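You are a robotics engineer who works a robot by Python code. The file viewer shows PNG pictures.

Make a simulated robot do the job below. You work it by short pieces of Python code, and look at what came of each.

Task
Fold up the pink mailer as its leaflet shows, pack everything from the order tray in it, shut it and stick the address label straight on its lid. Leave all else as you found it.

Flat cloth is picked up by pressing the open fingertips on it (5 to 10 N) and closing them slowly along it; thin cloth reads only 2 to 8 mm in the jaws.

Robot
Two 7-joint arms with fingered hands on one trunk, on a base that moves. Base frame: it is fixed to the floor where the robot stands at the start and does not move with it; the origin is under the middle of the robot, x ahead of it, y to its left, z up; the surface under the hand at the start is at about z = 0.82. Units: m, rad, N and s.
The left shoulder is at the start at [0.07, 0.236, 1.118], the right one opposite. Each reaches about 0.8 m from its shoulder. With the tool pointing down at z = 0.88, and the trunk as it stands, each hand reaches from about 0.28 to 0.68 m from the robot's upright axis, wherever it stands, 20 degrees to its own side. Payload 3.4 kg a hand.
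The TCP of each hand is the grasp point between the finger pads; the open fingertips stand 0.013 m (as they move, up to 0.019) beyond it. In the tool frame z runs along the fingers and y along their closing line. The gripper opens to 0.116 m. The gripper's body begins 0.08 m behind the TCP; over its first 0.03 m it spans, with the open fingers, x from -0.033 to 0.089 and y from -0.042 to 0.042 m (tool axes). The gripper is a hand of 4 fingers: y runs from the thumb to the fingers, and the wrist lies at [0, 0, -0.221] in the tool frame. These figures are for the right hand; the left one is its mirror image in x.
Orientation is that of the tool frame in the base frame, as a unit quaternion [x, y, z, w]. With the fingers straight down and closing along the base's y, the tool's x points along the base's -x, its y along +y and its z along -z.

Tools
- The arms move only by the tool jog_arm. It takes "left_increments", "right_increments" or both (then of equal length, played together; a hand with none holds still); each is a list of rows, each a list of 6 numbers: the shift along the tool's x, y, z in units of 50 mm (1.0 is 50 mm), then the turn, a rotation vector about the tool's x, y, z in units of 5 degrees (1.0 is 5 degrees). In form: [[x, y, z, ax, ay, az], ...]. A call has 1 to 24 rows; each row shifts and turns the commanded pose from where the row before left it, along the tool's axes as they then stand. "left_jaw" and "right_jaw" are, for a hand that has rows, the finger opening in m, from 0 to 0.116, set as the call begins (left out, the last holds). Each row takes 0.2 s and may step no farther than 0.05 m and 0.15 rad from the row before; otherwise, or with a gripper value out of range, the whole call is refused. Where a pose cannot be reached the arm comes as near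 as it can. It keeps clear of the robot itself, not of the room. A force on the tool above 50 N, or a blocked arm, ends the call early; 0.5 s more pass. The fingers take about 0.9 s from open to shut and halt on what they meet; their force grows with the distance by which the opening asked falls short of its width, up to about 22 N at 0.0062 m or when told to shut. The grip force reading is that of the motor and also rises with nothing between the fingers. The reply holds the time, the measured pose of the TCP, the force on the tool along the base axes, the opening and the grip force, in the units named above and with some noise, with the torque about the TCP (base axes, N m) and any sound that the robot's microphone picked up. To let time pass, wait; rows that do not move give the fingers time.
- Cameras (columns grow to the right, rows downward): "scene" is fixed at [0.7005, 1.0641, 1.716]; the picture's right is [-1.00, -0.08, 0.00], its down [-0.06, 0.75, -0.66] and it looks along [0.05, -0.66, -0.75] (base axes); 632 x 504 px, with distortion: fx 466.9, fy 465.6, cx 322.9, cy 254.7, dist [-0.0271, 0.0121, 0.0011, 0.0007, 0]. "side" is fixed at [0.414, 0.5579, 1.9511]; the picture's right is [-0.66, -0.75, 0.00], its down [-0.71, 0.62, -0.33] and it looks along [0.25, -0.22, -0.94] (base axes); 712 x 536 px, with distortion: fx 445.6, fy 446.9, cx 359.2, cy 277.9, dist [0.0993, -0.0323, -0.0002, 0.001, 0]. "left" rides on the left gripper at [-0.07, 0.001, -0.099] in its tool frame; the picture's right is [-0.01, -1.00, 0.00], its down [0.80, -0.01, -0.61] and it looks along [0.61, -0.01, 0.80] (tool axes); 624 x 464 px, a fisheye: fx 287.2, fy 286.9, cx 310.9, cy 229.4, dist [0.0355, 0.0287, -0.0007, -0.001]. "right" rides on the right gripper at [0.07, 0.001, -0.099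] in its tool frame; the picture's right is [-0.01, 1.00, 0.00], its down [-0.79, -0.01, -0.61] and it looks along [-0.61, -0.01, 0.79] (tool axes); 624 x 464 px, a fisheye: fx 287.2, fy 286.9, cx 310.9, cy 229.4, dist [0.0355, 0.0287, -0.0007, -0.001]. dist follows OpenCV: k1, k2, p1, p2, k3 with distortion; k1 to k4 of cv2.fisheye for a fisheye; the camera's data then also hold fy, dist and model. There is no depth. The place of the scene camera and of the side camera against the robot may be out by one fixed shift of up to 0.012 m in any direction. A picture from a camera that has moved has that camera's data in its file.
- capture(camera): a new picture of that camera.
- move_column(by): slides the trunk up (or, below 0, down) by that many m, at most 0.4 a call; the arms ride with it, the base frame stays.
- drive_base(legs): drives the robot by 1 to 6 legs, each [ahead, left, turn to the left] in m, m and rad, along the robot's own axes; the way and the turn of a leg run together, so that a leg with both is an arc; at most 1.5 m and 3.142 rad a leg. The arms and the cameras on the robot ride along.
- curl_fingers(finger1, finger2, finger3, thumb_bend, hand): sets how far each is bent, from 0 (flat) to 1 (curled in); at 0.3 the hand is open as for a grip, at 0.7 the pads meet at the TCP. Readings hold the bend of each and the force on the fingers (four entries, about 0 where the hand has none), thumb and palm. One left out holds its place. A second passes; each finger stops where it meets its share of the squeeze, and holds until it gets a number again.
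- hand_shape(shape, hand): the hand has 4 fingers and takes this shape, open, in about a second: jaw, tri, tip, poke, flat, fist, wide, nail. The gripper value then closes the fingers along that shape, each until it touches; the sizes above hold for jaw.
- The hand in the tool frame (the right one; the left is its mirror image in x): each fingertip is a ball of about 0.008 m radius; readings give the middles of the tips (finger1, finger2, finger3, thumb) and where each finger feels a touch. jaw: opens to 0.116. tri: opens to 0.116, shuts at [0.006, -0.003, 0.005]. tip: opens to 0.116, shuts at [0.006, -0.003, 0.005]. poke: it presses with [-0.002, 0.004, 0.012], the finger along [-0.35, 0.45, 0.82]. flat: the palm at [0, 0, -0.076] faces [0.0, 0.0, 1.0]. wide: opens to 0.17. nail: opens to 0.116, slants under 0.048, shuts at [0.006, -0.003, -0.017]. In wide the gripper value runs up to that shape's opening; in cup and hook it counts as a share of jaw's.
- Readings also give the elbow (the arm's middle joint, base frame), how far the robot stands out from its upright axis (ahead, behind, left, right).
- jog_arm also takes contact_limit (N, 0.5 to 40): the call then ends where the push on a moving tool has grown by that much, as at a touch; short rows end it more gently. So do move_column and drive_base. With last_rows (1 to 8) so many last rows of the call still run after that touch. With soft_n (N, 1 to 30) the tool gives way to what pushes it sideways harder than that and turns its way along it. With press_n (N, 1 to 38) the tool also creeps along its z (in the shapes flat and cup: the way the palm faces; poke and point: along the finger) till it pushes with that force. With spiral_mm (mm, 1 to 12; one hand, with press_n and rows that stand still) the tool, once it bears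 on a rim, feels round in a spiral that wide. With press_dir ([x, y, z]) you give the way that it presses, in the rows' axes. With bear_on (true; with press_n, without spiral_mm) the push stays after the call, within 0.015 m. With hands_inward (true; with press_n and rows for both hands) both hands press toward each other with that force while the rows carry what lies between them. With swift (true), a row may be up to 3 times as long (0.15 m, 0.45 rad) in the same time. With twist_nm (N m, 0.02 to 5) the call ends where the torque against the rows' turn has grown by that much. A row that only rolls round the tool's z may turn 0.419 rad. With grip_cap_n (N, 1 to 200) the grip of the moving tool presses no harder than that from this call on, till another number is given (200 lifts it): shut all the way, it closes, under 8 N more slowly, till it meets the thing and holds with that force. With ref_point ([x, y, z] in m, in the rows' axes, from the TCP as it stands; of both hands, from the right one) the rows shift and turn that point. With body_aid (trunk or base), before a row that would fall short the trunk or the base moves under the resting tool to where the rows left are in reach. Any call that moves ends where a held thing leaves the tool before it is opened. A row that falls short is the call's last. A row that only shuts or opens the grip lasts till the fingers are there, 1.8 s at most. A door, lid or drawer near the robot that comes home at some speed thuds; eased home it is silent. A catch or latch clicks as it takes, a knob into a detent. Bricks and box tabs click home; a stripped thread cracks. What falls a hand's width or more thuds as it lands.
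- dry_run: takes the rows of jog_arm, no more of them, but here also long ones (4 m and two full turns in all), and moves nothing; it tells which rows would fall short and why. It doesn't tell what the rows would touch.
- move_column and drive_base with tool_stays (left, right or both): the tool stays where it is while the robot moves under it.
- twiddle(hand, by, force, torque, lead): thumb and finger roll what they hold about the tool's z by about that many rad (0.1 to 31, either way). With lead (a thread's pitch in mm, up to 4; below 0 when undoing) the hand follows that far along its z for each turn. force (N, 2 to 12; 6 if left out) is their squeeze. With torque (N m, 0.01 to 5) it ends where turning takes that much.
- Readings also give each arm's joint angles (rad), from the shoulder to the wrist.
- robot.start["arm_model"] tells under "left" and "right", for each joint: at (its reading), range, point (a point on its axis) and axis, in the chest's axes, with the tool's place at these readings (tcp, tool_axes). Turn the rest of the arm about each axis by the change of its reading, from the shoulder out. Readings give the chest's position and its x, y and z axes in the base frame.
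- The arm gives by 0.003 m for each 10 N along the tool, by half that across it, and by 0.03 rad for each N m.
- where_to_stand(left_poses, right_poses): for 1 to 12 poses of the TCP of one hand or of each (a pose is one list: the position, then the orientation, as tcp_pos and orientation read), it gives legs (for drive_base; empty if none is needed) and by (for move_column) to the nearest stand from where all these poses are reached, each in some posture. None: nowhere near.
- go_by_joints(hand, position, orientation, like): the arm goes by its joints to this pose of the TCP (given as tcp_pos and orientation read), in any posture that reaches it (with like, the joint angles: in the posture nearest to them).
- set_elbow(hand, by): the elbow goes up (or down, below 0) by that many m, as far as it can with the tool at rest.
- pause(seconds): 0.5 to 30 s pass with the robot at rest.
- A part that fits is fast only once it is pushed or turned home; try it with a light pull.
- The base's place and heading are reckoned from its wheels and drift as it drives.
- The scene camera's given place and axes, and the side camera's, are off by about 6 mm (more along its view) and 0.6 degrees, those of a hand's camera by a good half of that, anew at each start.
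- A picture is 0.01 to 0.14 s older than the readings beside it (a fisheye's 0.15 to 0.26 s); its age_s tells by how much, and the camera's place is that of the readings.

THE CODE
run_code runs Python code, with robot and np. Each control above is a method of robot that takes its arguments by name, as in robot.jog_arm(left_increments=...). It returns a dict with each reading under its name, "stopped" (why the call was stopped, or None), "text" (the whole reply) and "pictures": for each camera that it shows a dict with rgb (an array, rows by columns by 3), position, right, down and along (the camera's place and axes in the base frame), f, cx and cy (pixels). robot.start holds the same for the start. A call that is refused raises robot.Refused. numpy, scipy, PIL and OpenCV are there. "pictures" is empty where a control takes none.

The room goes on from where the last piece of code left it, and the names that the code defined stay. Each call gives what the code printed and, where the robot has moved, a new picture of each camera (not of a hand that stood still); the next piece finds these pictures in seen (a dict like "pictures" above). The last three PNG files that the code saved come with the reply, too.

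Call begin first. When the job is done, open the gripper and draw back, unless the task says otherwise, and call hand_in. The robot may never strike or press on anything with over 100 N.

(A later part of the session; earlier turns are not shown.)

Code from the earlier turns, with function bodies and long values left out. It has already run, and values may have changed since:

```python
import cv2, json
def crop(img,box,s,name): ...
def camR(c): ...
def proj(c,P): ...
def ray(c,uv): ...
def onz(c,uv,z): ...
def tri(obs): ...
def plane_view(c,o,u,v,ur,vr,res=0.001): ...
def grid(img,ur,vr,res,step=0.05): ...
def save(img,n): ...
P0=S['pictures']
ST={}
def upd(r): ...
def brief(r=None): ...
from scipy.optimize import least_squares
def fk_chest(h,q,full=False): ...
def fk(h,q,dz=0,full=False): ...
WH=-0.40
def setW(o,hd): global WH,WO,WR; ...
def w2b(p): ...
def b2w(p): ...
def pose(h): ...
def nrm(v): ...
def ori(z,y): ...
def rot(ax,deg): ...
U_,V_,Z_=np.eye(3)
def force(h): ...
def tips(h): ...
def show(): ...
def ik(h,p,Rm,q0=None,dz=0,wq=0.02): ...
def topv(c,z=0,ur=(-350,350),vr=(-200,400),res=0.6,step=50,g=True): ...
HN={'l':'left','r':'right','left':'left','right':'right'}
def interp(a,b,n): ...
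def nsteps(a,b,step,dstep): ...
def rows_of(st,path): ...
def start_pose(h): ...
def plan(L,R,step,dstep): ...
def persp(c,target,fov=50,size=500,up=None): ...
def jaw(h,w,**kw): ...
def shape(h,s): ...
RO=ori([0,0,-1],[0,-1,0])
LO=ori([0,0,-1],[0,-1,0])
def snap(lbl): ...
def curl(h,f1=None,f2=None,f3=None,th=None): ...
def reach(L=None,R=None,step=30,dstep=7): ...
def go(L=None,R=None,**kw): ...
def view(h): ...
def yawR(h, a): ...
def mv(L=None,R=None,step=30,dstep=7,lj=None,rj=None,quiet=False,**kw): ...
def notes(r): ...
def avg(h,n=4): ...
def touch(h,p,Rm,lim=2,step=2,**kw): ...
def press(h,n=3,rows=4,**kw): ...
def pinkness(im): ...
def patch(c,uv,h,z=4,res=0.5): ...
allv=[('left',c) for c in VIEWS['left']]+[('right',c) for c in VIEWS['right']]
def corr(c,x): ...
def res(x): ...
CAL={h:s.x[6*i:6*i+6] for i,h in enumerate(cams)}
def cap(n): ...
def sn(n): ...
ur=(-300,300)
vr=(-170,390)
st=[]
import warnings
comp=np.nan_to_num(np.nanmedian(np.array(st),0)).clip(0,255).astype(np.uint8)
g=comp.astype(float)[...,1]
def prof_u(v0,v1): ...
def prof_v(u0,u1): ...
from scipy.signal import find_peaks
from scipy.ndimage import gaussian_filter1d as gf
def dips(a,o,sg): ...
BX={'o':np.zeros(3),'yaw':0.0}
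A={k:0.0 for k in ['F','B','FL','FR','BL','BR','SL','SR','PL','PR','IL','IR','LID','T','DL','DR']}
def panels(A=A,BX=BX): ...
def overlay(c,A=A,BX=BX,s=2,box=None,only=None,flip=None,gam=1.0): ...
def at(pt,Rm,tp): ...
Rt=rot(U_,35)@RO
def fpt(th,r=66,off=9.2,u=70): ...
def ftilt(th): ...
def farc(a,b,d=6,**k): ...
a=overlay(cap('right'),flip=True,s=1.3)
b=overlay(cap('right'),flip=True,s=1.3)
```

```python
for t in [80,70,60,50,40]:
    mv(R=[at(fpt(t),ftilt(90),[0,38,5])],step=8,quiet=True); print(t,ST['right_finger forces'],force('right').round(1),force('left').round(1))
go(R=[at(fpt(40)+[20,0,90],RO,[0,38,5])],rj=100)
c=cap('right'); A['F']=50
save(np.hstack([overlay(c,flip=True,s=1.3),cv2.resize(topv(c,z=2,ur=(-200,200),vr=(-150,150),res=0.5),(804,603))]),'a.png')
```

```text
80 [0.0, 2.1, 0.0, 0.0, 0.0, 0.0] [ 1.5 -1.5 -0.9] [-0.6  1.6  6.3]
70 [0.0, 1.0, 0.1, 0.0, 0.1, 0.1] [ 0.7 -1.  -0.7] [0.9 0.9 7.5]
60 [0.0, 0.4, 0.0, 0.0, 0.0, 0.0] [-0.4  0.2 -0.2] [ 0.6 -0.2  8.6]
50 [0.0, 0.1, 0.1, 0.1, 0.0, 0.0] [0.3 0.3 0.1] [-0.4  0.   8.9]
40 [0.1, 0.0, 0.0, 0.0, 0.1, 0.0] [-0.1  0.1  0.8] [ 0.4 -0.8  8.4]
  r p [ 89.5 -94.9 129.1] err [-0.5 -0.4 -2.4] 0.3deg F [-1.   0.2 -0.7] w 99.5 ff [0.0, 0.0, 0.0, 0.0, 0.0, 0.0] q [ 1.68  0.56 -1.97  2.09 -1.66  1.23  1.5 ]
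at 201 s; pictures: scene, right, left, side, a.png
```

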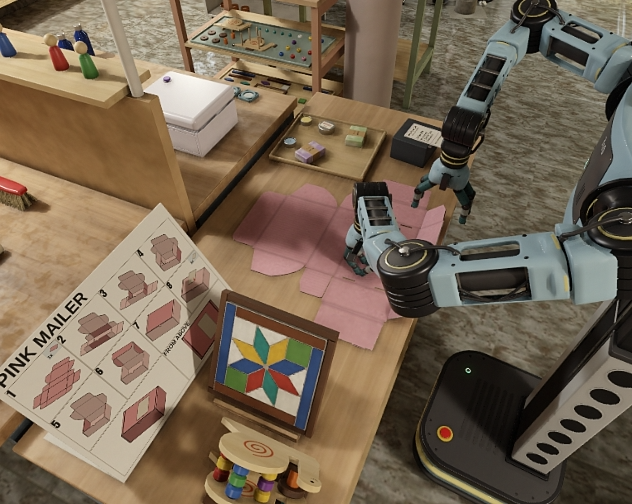

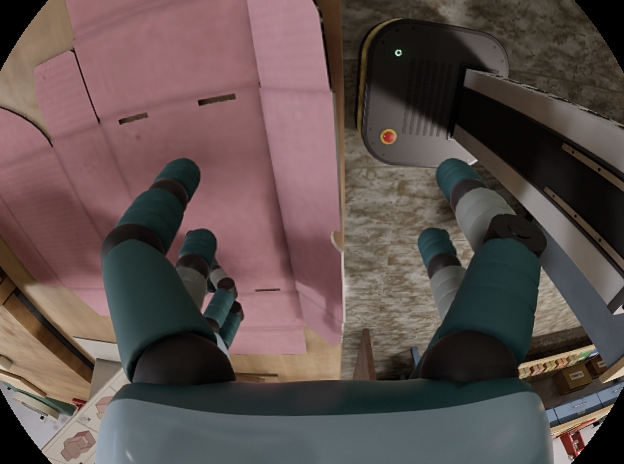

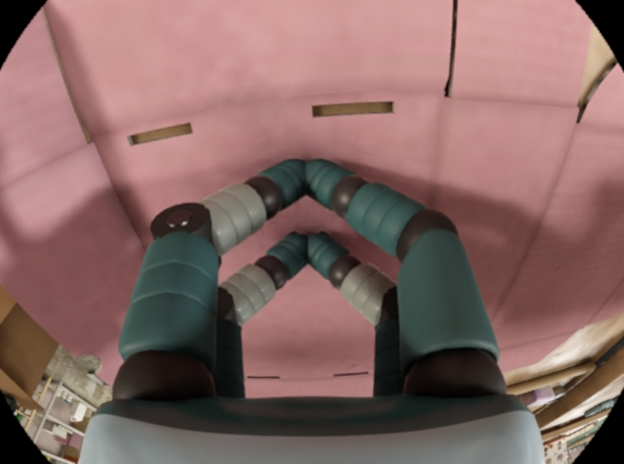

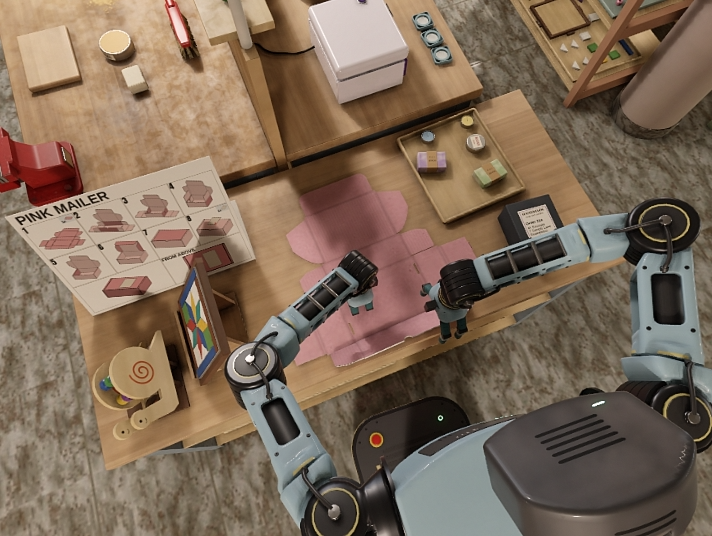

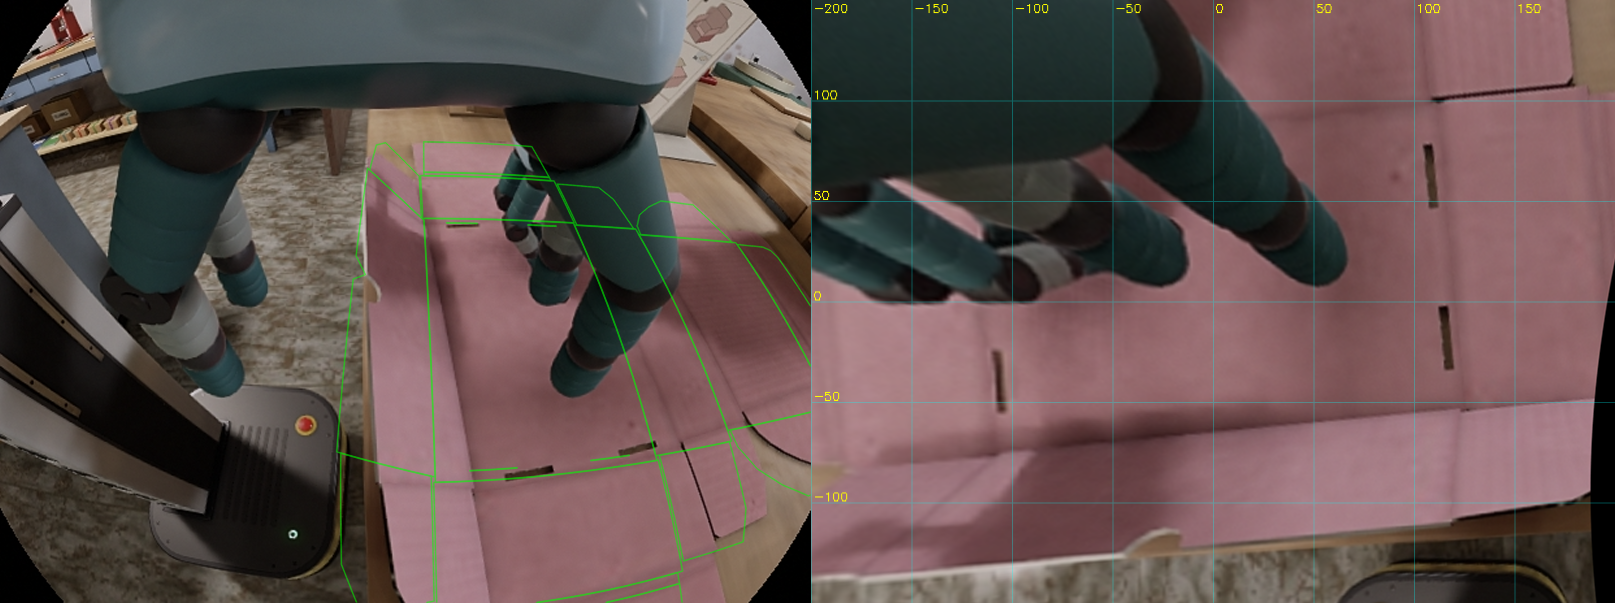

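```python
def flatpt(n,xy,A_,BX_):
    T=panels(A_,BX_)['T_'+n]; return T[0]@np.array([*xy,0.])+T[1]
def fit(obs,free,verbose=True):
    # obs: (cam, panel, flat xy, pixel)
    def unpack(x):
        A_=dict(A); B_={'o':np.array(BX['o'],float),'yaw':BX['yaw']}
        for k,v in zip(free,x):
            if k=='u': B_['o'][0]=v
            elif k=='v': B_['o'][1]=v
            elif k=='z': B_['o'][2]=v
            elif k=='yaw': B_['yaw']=v
            else: A_[k]=v
        return A_,B_
    def f(x):
        A_,B_=unpack(x); P=panels(A_,B_)
        return np.concatenate([proj(c,w2b(P['T_'+n][0]@np.array([*xy,0.])+P['T_'+n][1]))-px for c,n,xy,px in obs])
    x0=[BX['o']['uvz'.index(k)] if k in('u','v','z') else BX['yaw'] if k=='yaw' else A[k] for k in free]
    s=least_squares(f,x0); A_,B_=unpack(s.x); A.update(A_); BX.update(B_)
    if verbose: print({k:round(float(v),1) for k,v in zip(free,s.x)},'res',np.abs(s.fun).reshape(-1,2).max(1).round(1))
def rebase():
    setW(w2b([BX['o'][0],BX['o'][1],0]),WH+np.radians(BX['yaw'])); BX['o']=np.zeros(3); BX['yaw']=0.0
cr,cl=sn('right'),sn('left')
fit([(cr,'base',(111.5,40),(133.5,118.5)),(cr,'base',(111.5,-40),(217,99.5)),(cr,'base',(-111.5,-40),(267.5,290)),
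     (cl,'base',(-111.5,40),(353,109.5)),(cl,'base',(-111.5,-40),(161,134)),(cl,'base',(111.5,-40),(264,377)),(cl,'base',(111.5,40),(351,374)),
     (cr,'F',(114.7,-152.5),(333,92))],['u','v','yaw','F'])
rebase()
print(b2w([*ST['robot x, y, heading'][:2],0]),WH,ST['robot x, y, heading'][2])
go(R=[([120,-190,90],rot(U_,15)@RO)])
c=cap('right'); save(persp(c,[0,-100,-500],100,800,up=[1,0,0]),'a.png')
```

```text
{'u': 0.7, 'v': 13.8, 'yaw': 5.3, 'F': 43.5} res [1.8 3.2 3.  0.6 2.4 2.  1.6 0.8]
[ -38.2305 -462.1531 -822.    ] -0.30753333261399834 -0.412
  r p [ 120.6 -188.8   91.1] err [0.6 1.2 1.1] 0.4deg F [-0.5 -1.2 -0.2] w 99.6 ff [0.0, 0.0, 0.0, 0.0, 0.1, 0.1] q [ 1.65  0.73 -2.25  2.51 -2.34  1.23  1.86]
at 203 s; pictures: scene, right, side, a.png
```

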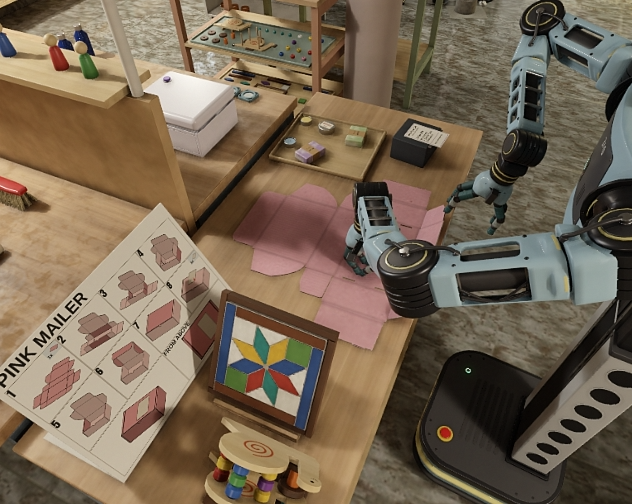

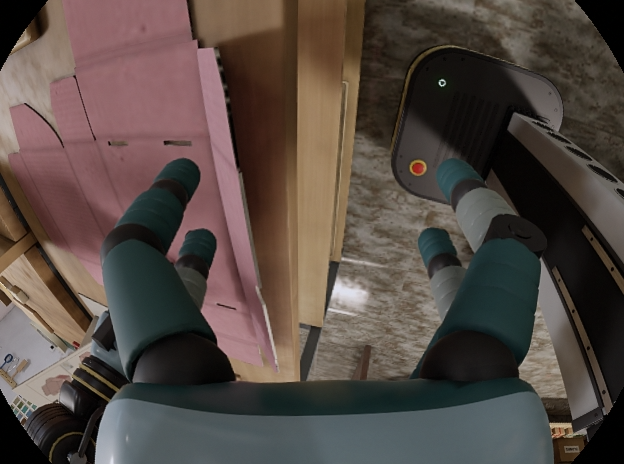

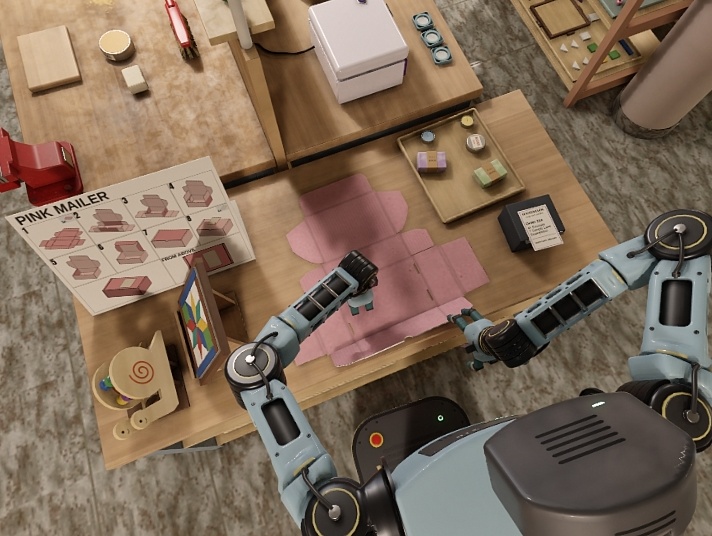

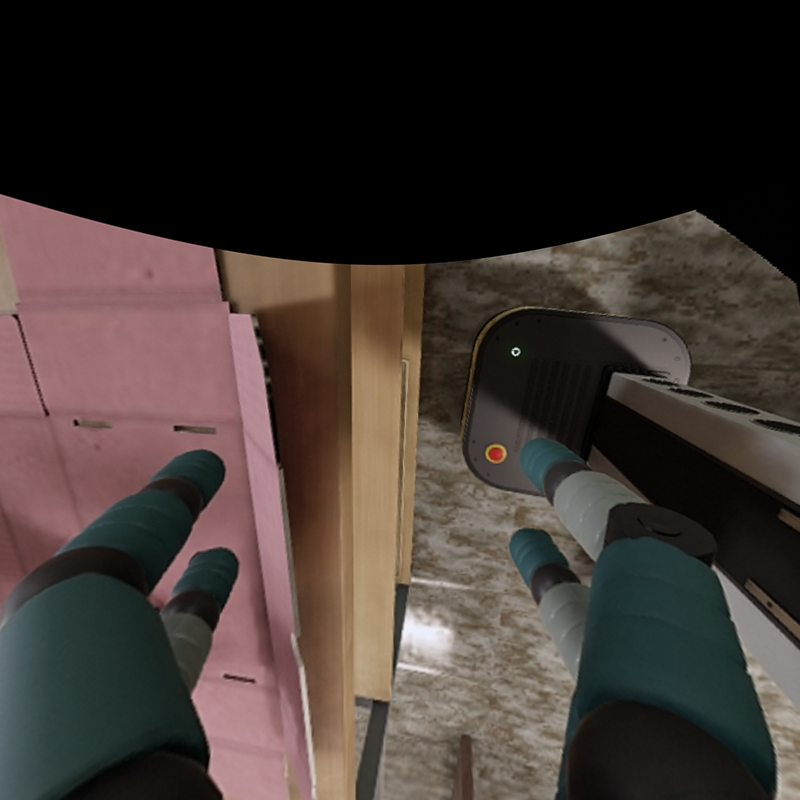

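```python
go(L=[(pose('left')[0]+[0,0,60],None),([-170,-50,150],LO)],R=[([150,-150,160],RO),([190,-50,160],RO)],lj=100,quiet=True)
def drive_to(u,v,dyaw=0):
    x,y,hd=ST['robot x, y, heading']; t=w2b([u,v,0])[:2]-[x,y]
    ah=t@[np.cos(hd),np.sin(hd)]; lf=t@[-np.sin(hd),np.cos(hd)]; dh=WH+np.radians(dyaw)-hd
    legs=[[float(ah),float(lf),0.0]]
    if abs(dh)>0.02: legs.append([0,0,float(dh)])
    r=upd(robot.drive_base(legs=legs)); print(notes(r),r['stopped'],b2w([*ST['robot x, y, heading'][:2],0]).round(),np.degrees(ST['robot x, y, heading'][2]-WH))
drive_to(0,-392)
go(L=[([-130,0,140],LO)],R=[([130,0,140],RO)])
upd(robot.pause(seconds=0.5))
cl,cr=cap('left'),cap('right')
save(np.hstack([topv(c,z=2.2,ur=(-200,200),vr=(-150,150),res=0.5) for c in (cl,cr)]),'a.png')
def slots(c,verbose=True):
    out=[]
    for s_ in (-1,1):
        for v in (-40,40):
            p=flatpt('base',(s_*111.5,v),A,BX)
            im=topv(c,z=2.2,ur=(p[0]-16,p[0]+16),vr=(p[1]-30,p[1]+30),res=0.4,g=False).astype(np.float32)
            g=im[...,2]; med=np.median(g); m=(g<med*0.78).astype(np.uint8)
            n,lab,st_,ce=cv2.connectedComponentsWithStats(m)
            for i in range(1,n):
                w_,h_=st_[i,2]*0.4,st_[i,3]*0.4
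                if 26<h_<35 and w_<11:
                    q=np.array([p[0]-16+ce[i,0]*0.4,p[1]+30-ce[i,1]*0.4,2.2]); out.append((c,'base',(s_*111.5,v),proj(c,w2b(q))))
                    if verbose: print('slot',s_,v,q[:2].round(1),round(w_,1),round(h_,1))
    return out
fit(slots(cl)+slots(cr),['u','v','yaw'])
```

```text
[] None [  -1. -397. -822.] 0.030557707858785282
  l p [-129.4   -0.1  139.9] err [ 0.6 -0.1 -0.1] 0.3deg F [-0.4  0.4  0.3] w 100.4 ff [0.1, 0.0, 0.1, 0.0, 0.0, 0.0] q [ 1.32  0.79 -1.56  2.04 -1.8   1.51  1.26]
  r p [130.1  -0.8 140.8] err [ 0.1 -0.8  0.8] 0.2deg F [-0.4  0.5 -0.6] w 99.6 ff [0.0, 0.1, 0.0, 0.1, 0.0, 0.0] q [ 1.79  0.7  -2.05  2.04 -1.57  1.19  1.3 ]
slot -1 -40 [-112.3  -40.7] 5.2 31.6
slot -1 40 [-113.3   39.2] 5.6 32.0
slot 1 -40 [112.2 -38.7] 6.4 32.0
slot 1 40 [111.6  41. ] 6.4 32.0
slot -1 -40 [-112.5  -41. ] 6.4 31.6
slot -1 40 [-112.6   38.8] 5.6 32.4
slot 1 -40 [109.9 -40.5] 5.6 32.0
slot 1 40 [109.3  39.9] 5.6 32.0
{'u': -1.4, 'v': -0.4, 'yaw': 0.3} res [0.9 0.3 1.5 1.4 0.5 0.4 1.  1.1]
at 209 s; pictures: scene, right, left, side, a.png
```

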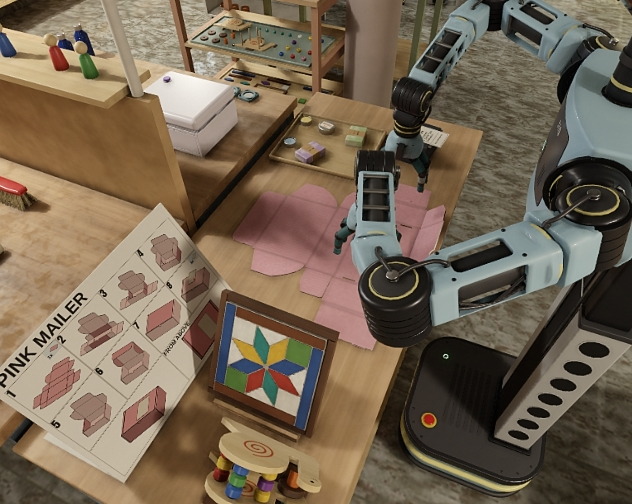

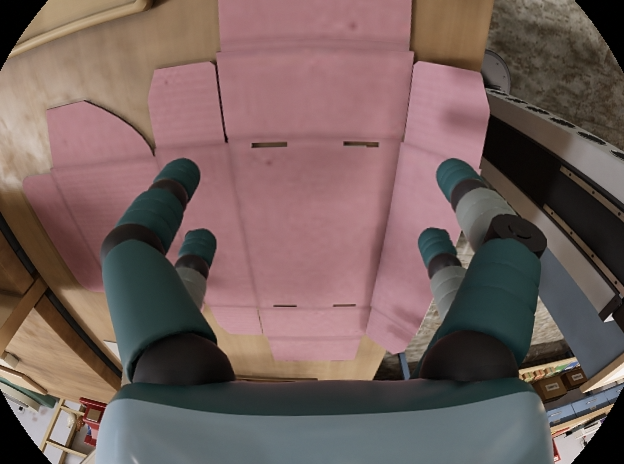

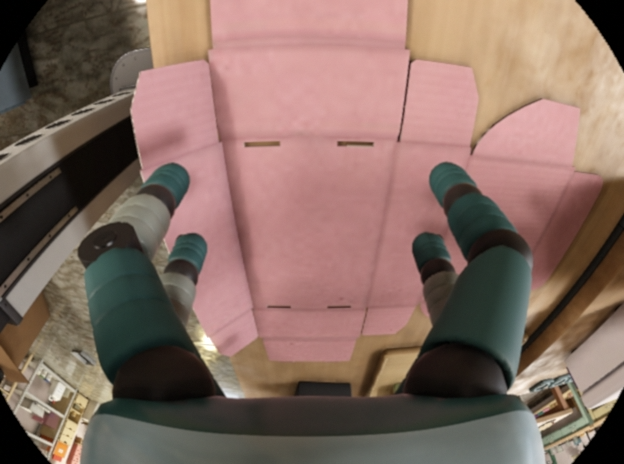

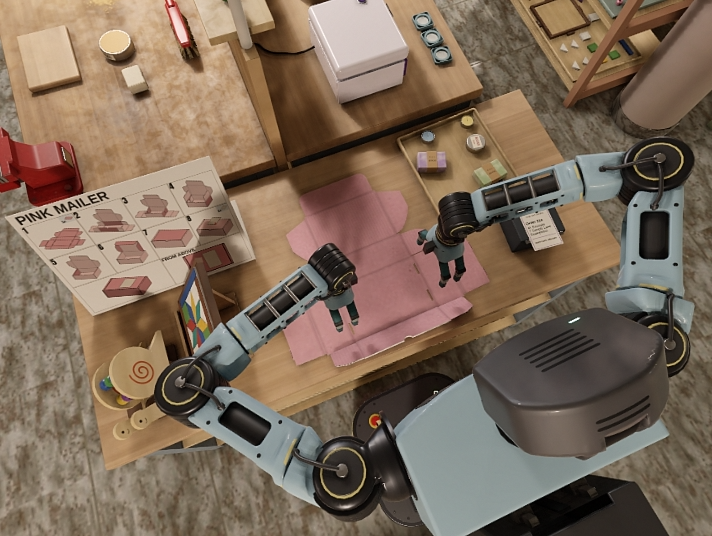

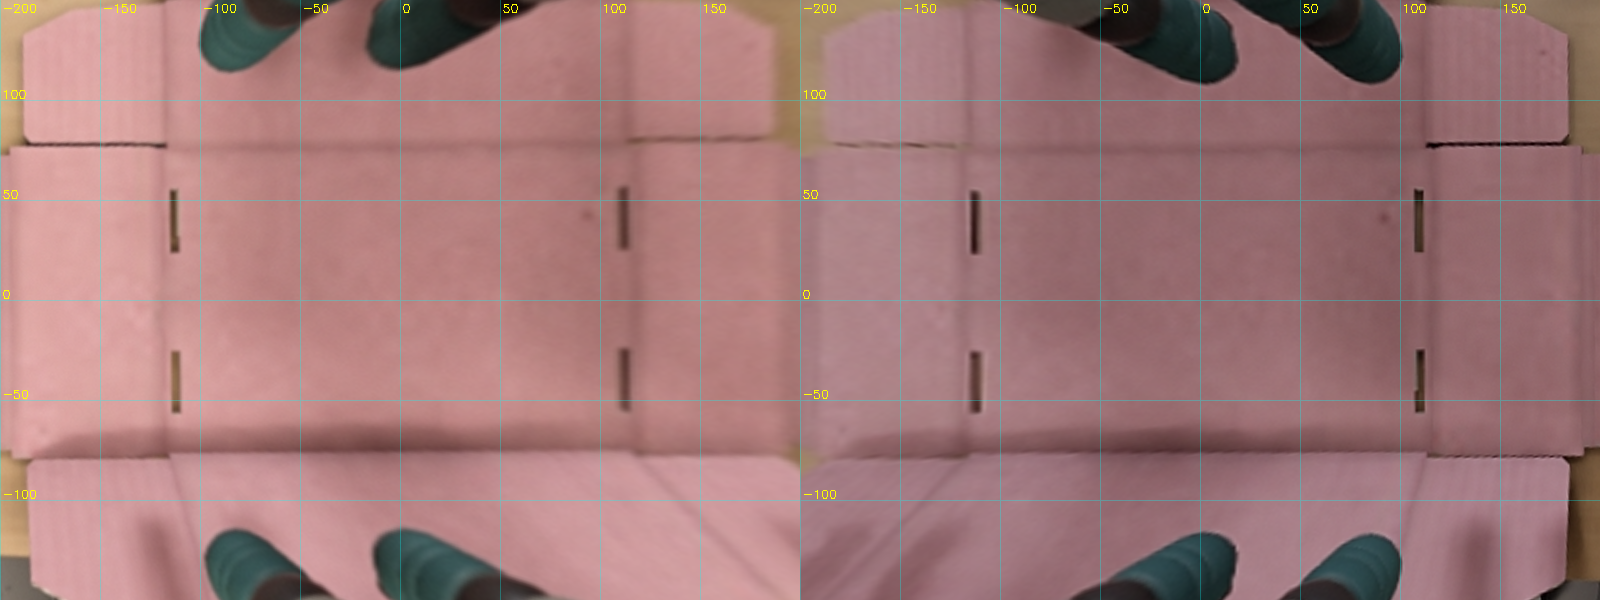

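```python
rebase()
save(topv(corr(seen['side'],CAL['side']),z=0,ur=(-520,620),vr=(-170,470),res=0.8),'a.png')
c_sd=corr(P0['side'],CAL['side']); c_sc=corr(P0['scene'],CAL['scene']); c_r0=corr(P0['right'],CAL['right'])
for nm,obs in [('disp top far-left',[(c_sd,(505.5,206)),(c_r0,(391,174))]),('disp top far-right',[(c_sd,(549,195.5)),(c_r0,(285,126))]),
               ('label far-left',[(c_sd,(517.5,211.5)),(c_r0,(388,148))]),('label far-right',[(c_sd,(545,204)),(c_r0,(318,113))]),('label near-left',[(c_sd,(535.5,251)),(c_r0,(453,43))]),
               ('tray near-left',[(c_sd,(444,222)),(c_r0,(456,210))])]:
    p,e=tri(obs); print(nm,b2w(p).round(),np.round(e,1))
for beta in (15,25):
  for ysg in (1,-1):
    Rs=rot(V_,beta)@ori([0,0,-1],[ysg,0,0])
    for dz in (0,-0.08):
        for q0 in ([1.5,.5,-2,1.2,-1.5,1.2,2.5],[1.5,.5,-2,1.2,-1.5,1.2,-0.5]):
            print(beta,ysg,dz,Rs[:,2].round(2),ik('right',[150,243,10],Rs,q0,dz=dz,wq=0.005))
```

```text
disp top far-left [378.  79.  79.] [0.3 0.9]
disp top far-right [489.  60.  86.] [1.2 3.7]
label far-left [395.  52.  84.] [0.8 2.3]
label far-right [466.  41.  87.] [0.8 2.5]
label near-left [379. -58.  81.] [1.5 4.3]
tray near-left [236. 122.  20.] [0.7 1.4]
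15 1 0 [-0.26  0.   -0.97] (array([ 1.0964, -0.0132, -0.4642,  0.199 ,  0.6868, -1.1294,  1.5927]), np.float64(6.846715650879609), np.float64(7.574207488270835))
15 1 0 [-0.26  0.   -0.97] (array([ 1.2002,  0.0444, -1.6671,  0.1992, -1.269 ,  1.0274, -1.514 ]), np.float64(6.825398257573051), np.float64(7.545736473008905))
15 1 -0.08 [-0.26  0.   -0.97] (array([ 1.2325, -0.0318, -0.2536,  0.1991,  0.4931, -1.3738,  1.6066]), np.float64(1.7897426280742474), np.float64(2.187409374013194))
15 1 -0.08 [-0.26  0.   -0.97] (array([ 1.3481,  0.0467, -1.7043,  0.2005, -1.2092,  1.2566, -1.489 ]), np.float64(1.76935511924874), np.float64(2.158400682826079))
15 -1 0 [-0.26  0.   -0.97] (array([ 1.1999,  0.0441, -1.6634,  0.1992, -1.2728,  1.0276,  1.6279]), np.float64(6.835740579300313), np.float64(7.557451349334927))
15 -1 0 [-0.26  0.   -0.97] (array([ 1.2172,  0.0409, -1.831 ,  0.1988, -1.1019,  1.013 ,  1.6207]), np.float64(6.835902525866423), np.float64(7.557339410411389))
15 -1 -0.08 [-0.26  0.   -0.97] (array([ 1.3485,  0.0463, -1.7071,  0.2004, -1.2064,  1.2561,  1.6527]), np.float64(1.780320042129507), np.float64(2.1718023130496693))
15 -1 -0.08 [-0.26  0.   -0.97] (array([ 1.354 ,  0.0447, -1.7616,  0.1991, -1.1513,  1.2516,  1.6499]), np.float64(1.7803667805628227), np.float64(2.171723781184875))
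25 1 0 [-0.42  0.   -0.91] (array([ 1.0782,  0.0444, -0.4952,  0.1993,  0.9229, -1.1177,  1.4802]), np.float64(7.631822996026479), np.float64(8.465184883761296))
25 1 0 [-0.42  0.   -0.91] (array([ 1.1726,  0.0992, -1.5926,  0.1991, -1.1327,  1.0204, -1.6497]), np.float64(7.610538360463346), np.float64(8.436546189536394))
25 1 -0.08 [-0.42  0.   -0.91] (array([ 1.2089,  0.0213, -0.1784,  0.1992,  0.6154, -1.3698,  1.5082]), np.float64(2.227361549407453), np.float64(2.7230493403411766))
25 1 -0.08 [-0.42  0.   -0.91] (array([ 1.3157,  0.1079, -1.6064,  0.2001, -1.1122,  1.2505, -1.6016]), np.float64(2.20708662782338), np.float64(2.6940802983551557))
25 -1 0 [-0.42  0.   -0.91] (array([ 1.178 ,  0.0987, -1.6431,  0.1991, -1.0814,  1.0161,  1.4895]), np.float64(7.616803523041253), np.float64(8.443654460728256))
25 -1 0 [-0.42  0.   -0.91] (array([ 1.1875,  0.0974, -1.7349,  0.1988, -0.9876,  1.0088,  1.4841]), np.float64(7.616998612616918), np.float64(8.443572813417044))
25 -1 -0.08 [-0.42  0.   -0.91] (array([ 1.3157,  0.1076, -1.605 ,  0.2001, -1.1137,  1.2504,  1.5403]), np.float64(2.2148296913527163), np.float64(2.7035668258453605))
25 -1 -0.08 [-0.42  0.   -0.91] (array([ 1.3232,  0.1066, -1.6772,  0.1991, -1.041 ,  1.2447,  1.5364]), np.float64(2.21489271486491), np.float64(2.7035104597406545))
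at 209 s; pictures: a.png
```

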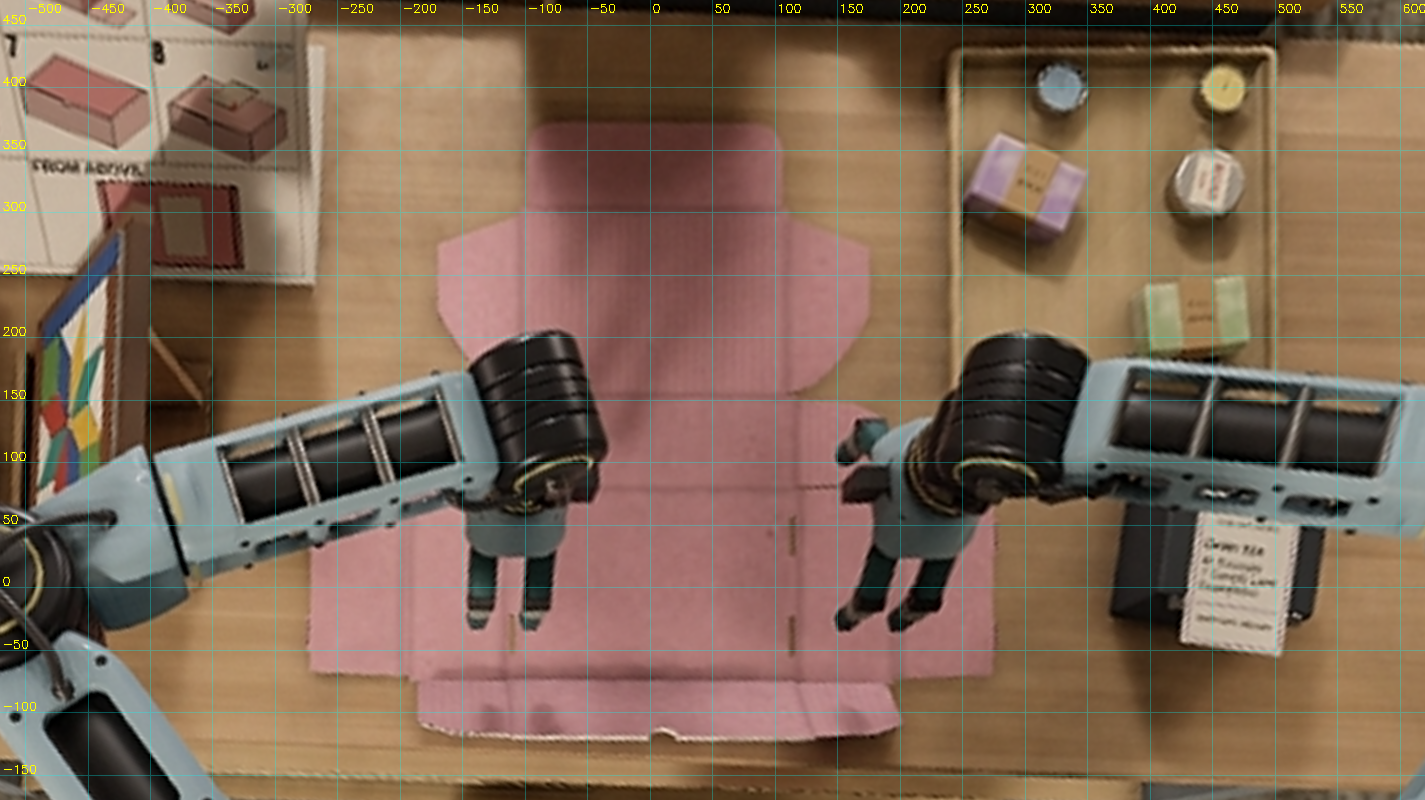

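```python
go(L=[([-20,-100,130],LO)],R=[([250,120,150],RO)],lj=0,rj=70)
d0=nrm([-0.94,0.34,0]); 
def side_tool(beta,d=d0):   # pointing along d and down by beta, y up (thumb and finger3 below)
    z=d*np.cos(np.radians(beta))-Z_*np.sin(np.radians(beta)); return ori(z,Z_)
for b in (30,0): print(ik('right',[120,190,60],side_tool(b),[1.5,.5,-2,1.2,-1.5,1.2,2.0],wq=0.005))
go(R=[([240,140,130],side_tool(70)),([225,150,100],side_tool(35))])
def fin(th,r=62,u=-20):
    t=np.radians(th); return np.array([u,-76-r*np.cos(t)+9.2*np.sin(t),1.1+r*np.sin(t)+9.2*np.cos(t)])
go(L=[at(fin(43.5)+[0,0,15],LO,[0,5,4])])
go(L=[at(fin(t),LO,[0,5,4]) for t in np.linspace(43.5,12,8)],step=4)
```

```text
l p [ -19.6 -101.6  128.6] err [ 0.4 -1.6 -1.4] 0.2deg F [-0.4  1.1 -0.4] w 28.3 ff [0.1, 0.1, 0.0, 0.0, 0.0, 0.0] q [ 1.24  0.44 -1.62  2.16 -1.92  1.58  1.73]
  r p [250.5 122.  149.4] err [ 0.5  2.  -0.6] 0.3deg F [ 0.9 -0.7  0.5] w 69.5 ff [0.0, 0.0, 0.1, 0.0, 0.0, 0.0] q [ 1.74  0.79 -2.03  1.55 -1.44  1.24  0.7 ]
(array([ 0.8766,  0.6277, -1.2631,  1.0113, -0.7757,  0.7691,  1.5355]), np.float64(0.0010370822103141393), np.float64(0.0035566549851868937))
(array([ 0.7953,  0.2308, -0.902 ,  0.1997, -0.4446,  1.3231,  0.9061]), np.float64(2.24643034301095), np.float64(2.8138308544947814))
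  r p [225.  148.6 100.2] err [-0.  -1.4  0.2] 0.3deg F [-0.6 -0.5  0. ] w 69.7 ff [0.1, 0.0, 0.0, 0.1, 0.0, 0.0] q [ 1.11  1.   -1.61  1.29 -0.53  0.77  1.47]
  l p [ -21.3 -107.3   69.9] err [-1.3  2.4  0.4] 0.4deg F [ 0.7 -0.4  0.5] w 0.1 ff [0.0, 0.0, 0.0, 0.0, 0.0, 0.0] q [ 1.15  0.44 -1.73  2.09 -2.07  1.48  1.71]
  l p [ -19.8 -131.1   29.7] err [ 0.2 -1.4  2.7] 0.3deg F [-0.1  1.   0.7] w 0.1 ff [0.0, 0.0, 0.0, 0.0, 0.0, 0.1] q [ 1.06  0.41 -1.81  2.06 -2.2   1.43  1.76]
at 222 s; pictures: scene, right, left, side
```

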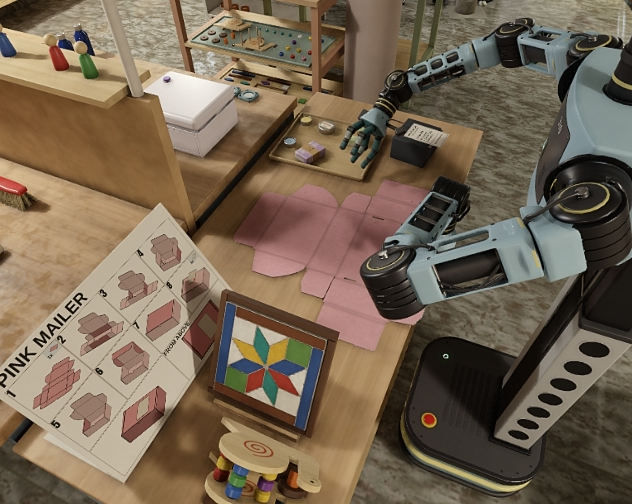

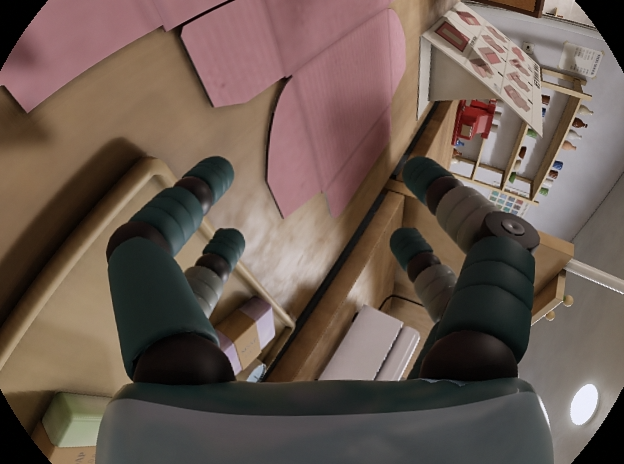

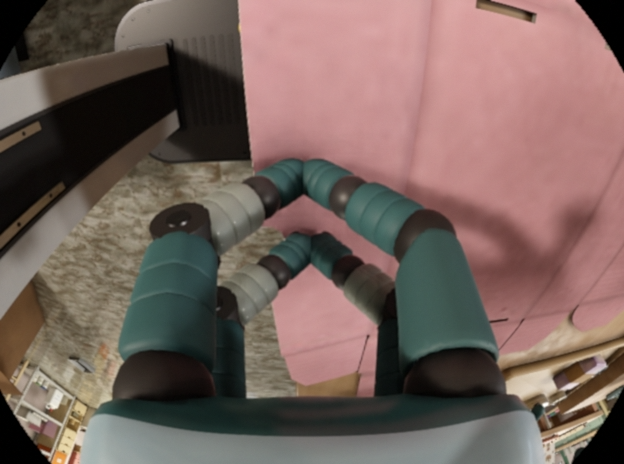

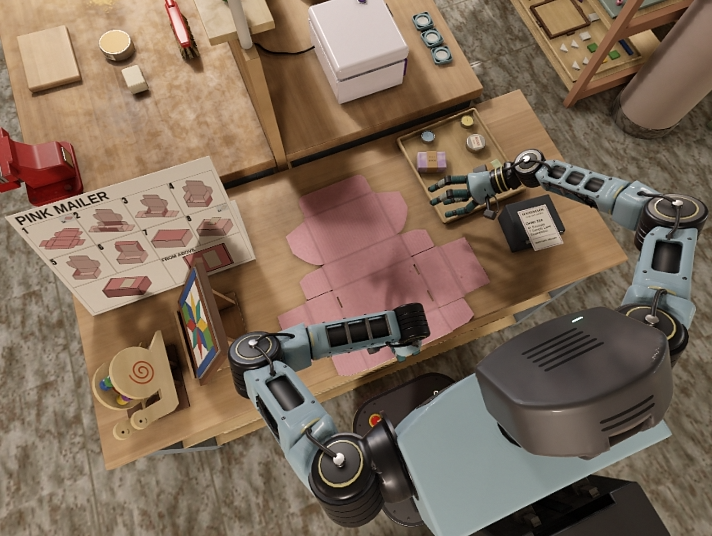

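```python
print(avg('left',2)[1])
go(L=[at(fin(30),LO,[0,5,4]),([-60,-80,130],LO)],step=15,lj=100)
upd(robot.pause(seconds=1.0)); cl=cap('left')
fit(slots(cl),['u','v','yaw'])
A['F']=30
save(overlay(cl,s=2),'a.png')
```

```text
[-0.2923  0.4325  1.45  ]
  l p [-60.1 -79.2 128.8] err [-0.1  0.8 -1.2] 0.3deg F [-0.   0.1 -0.1] w 100.1 ff [0.1, 0.0, 0.0, 0.0, 0.0, 0.0] q [ 1.25  0.61 -1.59  2.21 -1.91  1.57  1.62]
slot -1 -40 [-112.1  -46.4] 4.8 31.6
slot -1 40 [-113.1   34.2] 5.2 31.6
slot 1 -40 [111.8 -42.4] 6.4 32.0
{'u': -0.8, 'v': -4.1, 'yaw': 0.9} res [0.5 0.7 1. ]
at 226 s; pictures: scene, left, side, a.png
```

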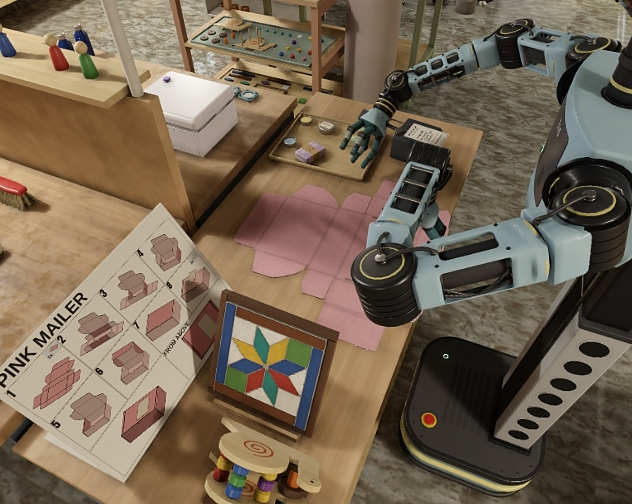

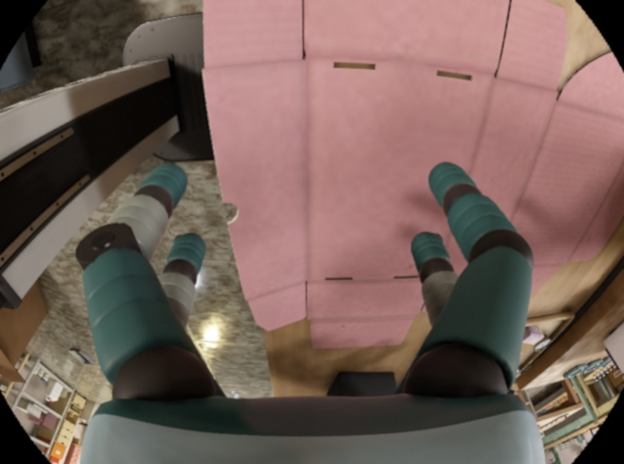

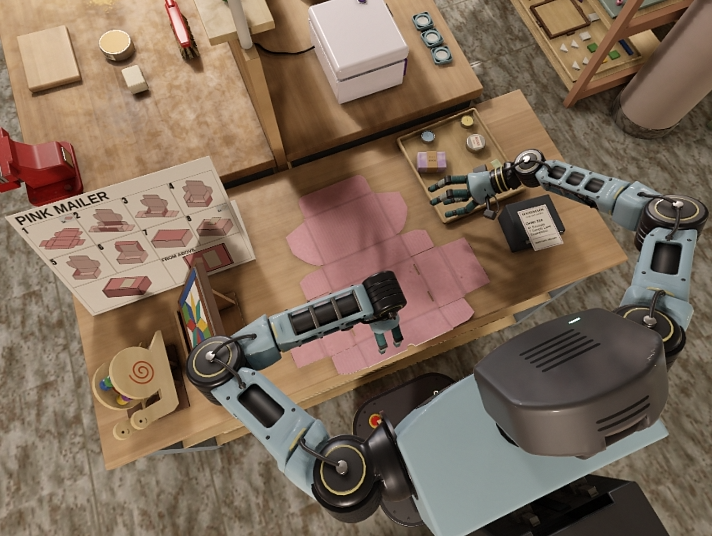

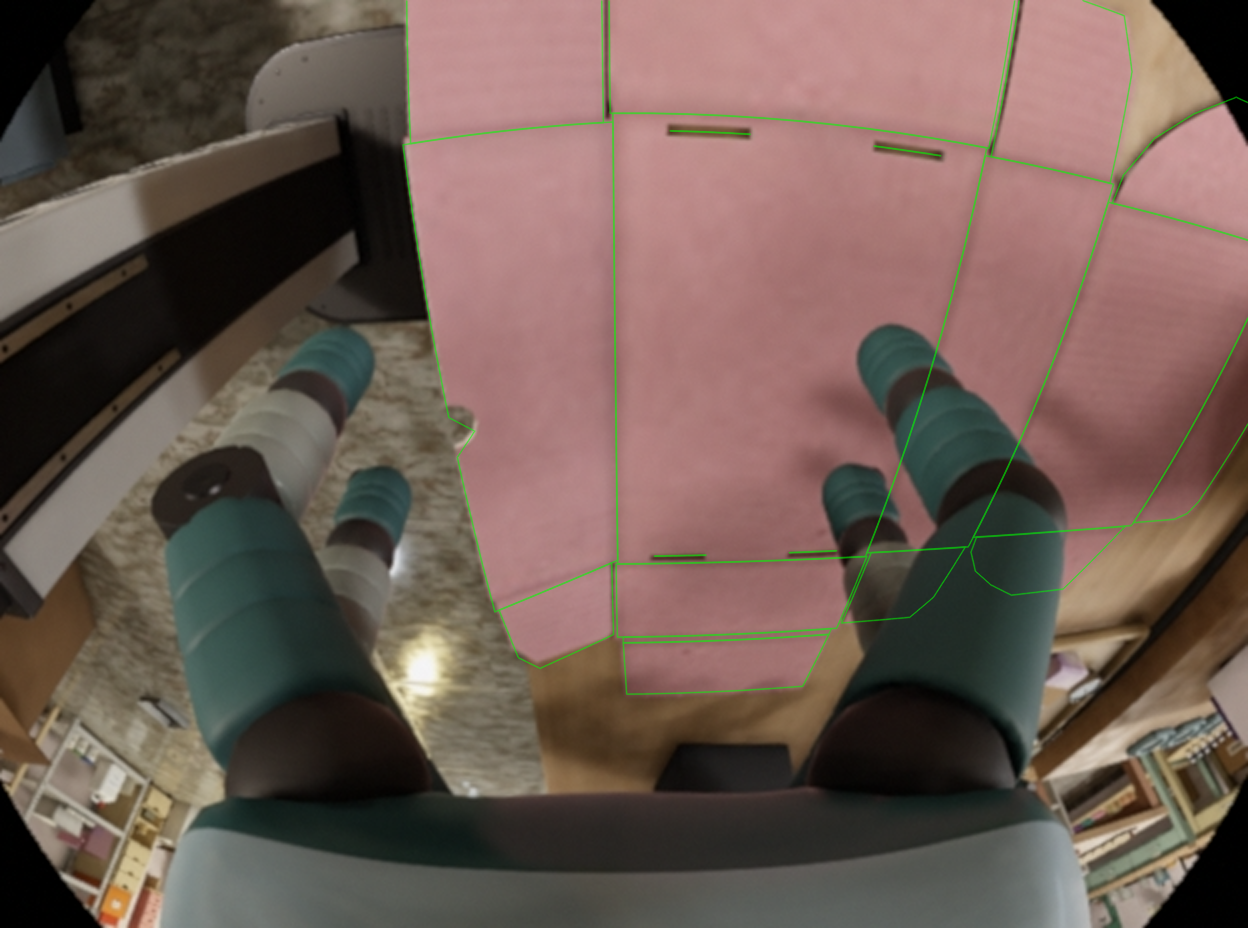

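```python
rebase()
RF=yawR('right',-90); LFw=yawR('left',-90)
Lt=rot(U_,35)@LO
def hold(h,uv,Rm,N=18,z0=22):
    k='L' if HN[h]=='left' else 'R'
    go(**{k:[([*uv,z0],Rm)]},quiet=True,step=20)
    press(h,N,10,bear_on=True,press_dir=[float(x) for x in Rm.T@-Z_])
go(L=[([-40,-150,120],rot(U_,20)@LO)],lj=36,quiet=True)
go(R=[([225,140,150],side_tool(60)),([180,80,150],RO),([60,40,130],yawR('right',-60)),([0,28,80],RF)],rj=116)
hold('r',(0,28),RF)
TP=[0,26,5]
go(L=[at([0,-175,40],Lt,TP),at([0,-165,12],Lt,TP),at(fpt(25,r=64,u=0),Lt,TP)],step=15)
```

```text
r p [ 1.3 27.8 79.6] err [ 1.3 -0.2 -0.4] 0.4deg F [0.9 0.2 1.3] w 114.8 ff [0.0, 0.1, 0.1, 0.0, 0.0, 0.0] q [ 1.53  0.21 -1.96  1.59 -1.63  1.18 -0.2 ]
  press>> [] [-1.8 28.7 12.6] [ 1.2 -0.9 17. ] [4.8, 4.8, 5.0, 0.0, 2.8, 0.1]
DRY: left hand would fall short: row 1, 2, 3 (row 1: the arm would meet the robot's body; short by 0.021 m and 0.07 rad; another posture of the arm reaches the last pose; with body_aid the robot looks for a place from which the rows are in reach)
left fingertips at the last pose, as now bent (base frame): [[0.483, 0.331, 0.841], [0.473, 0.294, 0.842], [0.513, 0.282, 0.871], [0.524, 0.319, 0.871]]
Traceback (most recent call last):
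  File "code27", line 13, in <module>
    go(L=[at([0,-175,40],Lt,TP),at([0,-165,12],Lt,TP),at(fpt(25,r=64,u=0),Lt,TP)],step=15)
    ~~^^^^^^^^^^^^^^^^^^^^^^^^^^^^^^^^^^^^^^^^^^^^^^^^^^^^^^^^^^^^^^^^^^^^^^^^^^^^^^^^^^^^
  File "code13", line 10, in go
    if not reach(L,R): raise RuntimeError('not in reach')
                       ^^^^^^^^^^^^^^^^^^^^^^^^^^^^^^^^^^
RuntimeError: not in reach
at 240 s; pictures: scene, right, left, side
```

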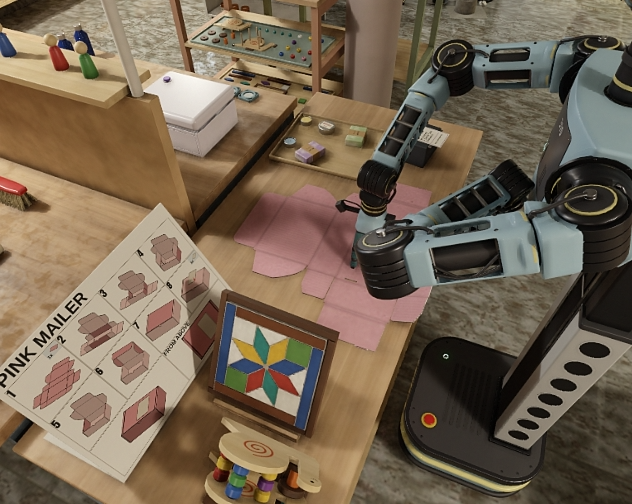

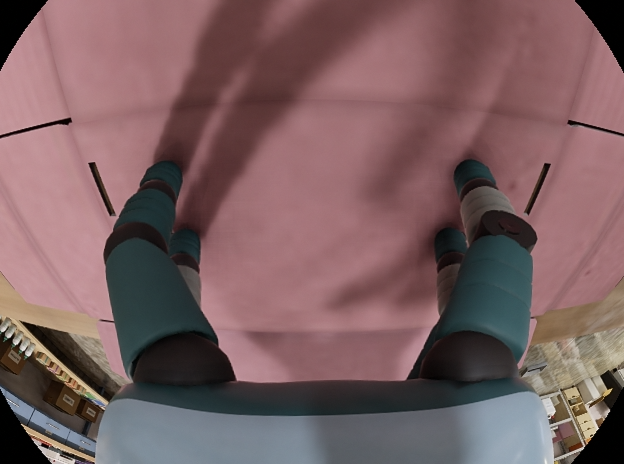

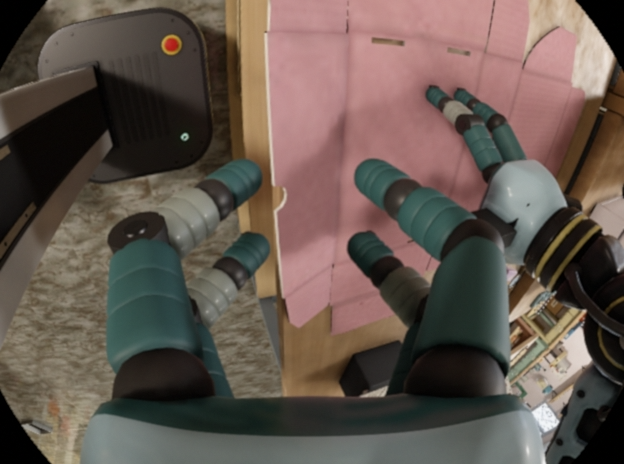

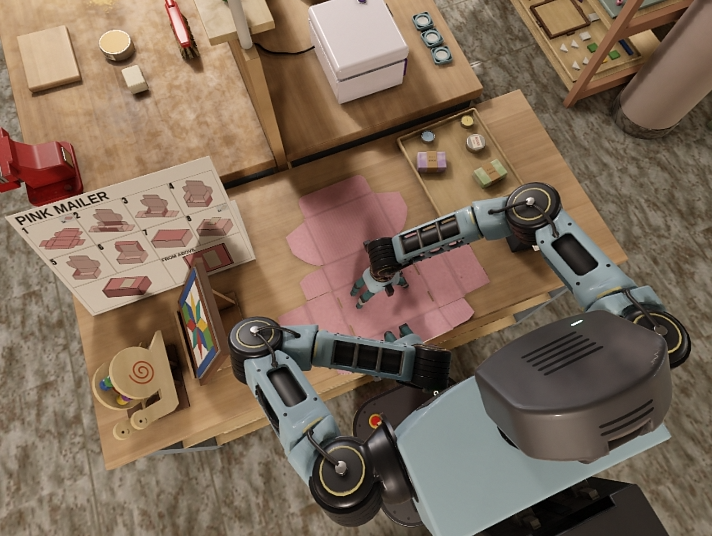

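```python
def ltilt(t): return rot(U_,np.interp(t,[30,60,110],[18,22,30]))@LO
go(L=[at([0,-160,70],ltilt(0),TP),at([0,-158,22],ltilt(0),TP),at(fpt(26,r=62,u=0),ltilt(0),TP)],step=12)
for a,b in [(26,50),(50,70),(70,90),(90,105)]:
    go(L=[at(fpt(t,r=62,u=0),ltilt(t),TP) for t in np.linspace(a,b,5)],step=8,quiet=True)
    print(b,ST['left_finger forces'],force('left').round(1),force('right').round(1))
A['F']=105; a=overlay(cap('left'),s=1.3)
for t in [95,85,75,65,55]:
    mv(L=[at(fpt(t,r=62,u=0),ltilt(t),TP)],step=8,quiet=True); print(t,ST['left_finger forces'])
A['F']=70; b=overlay(cap('left'),s=1.3)
save(np.hstack([a,b]),'a.png')
```

```text
l p [  -0.8 -113.4   33.1] err [-0.8 -0.8  0.3] 0.3deg F [-0.9 -1.6  0.1] w 35.1 ff [0.4, 0.9, 0.0, 0.0, 0.0, 0.0] q [ 1.15  0.24 -1.99  2.09 -2.48  1.51  2.06]
50 [1.1, 1.7, 0.0, 0.0, 0.0, 0.0] [ 0.5 -1.7 -2.2] [ 2.1  0.6 15.1]
70 [1.9, 2.3, 0.1, 0.0, 0.0, 0.0] [-0.1 -3.9 -3.8] [ 0.6  0.6 19.8]
90 [1.4, 1.9, 0.0, 0.0, 0.0, 0.0] [-0.4 -3.8 -2. ] [ 1.8  1.  18.4]
105 [1.6, 1.7, 0.1, 0.1, 0.0, 0.1] [ 1.  -3.3 -0.7] [ 0.7  1.2 19.7]
95 [0.6, 1.4, 0.0, 0.0, 0.0, 0.0]
85 [0.3, 1.0, 0.0, 0.0, 0.1, 0.1]
75 [0.1, 0.6, 0.0, 0.0, 0.0, 0.0]
65 [0.1, 0.0, 0.0, 0.0, 0.0, 0.0]
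55 [0.1, 0.0, 0.1, 0.0, 0.0, 0.0]
at 256 s; pictures: scene, left, side, a.png
```

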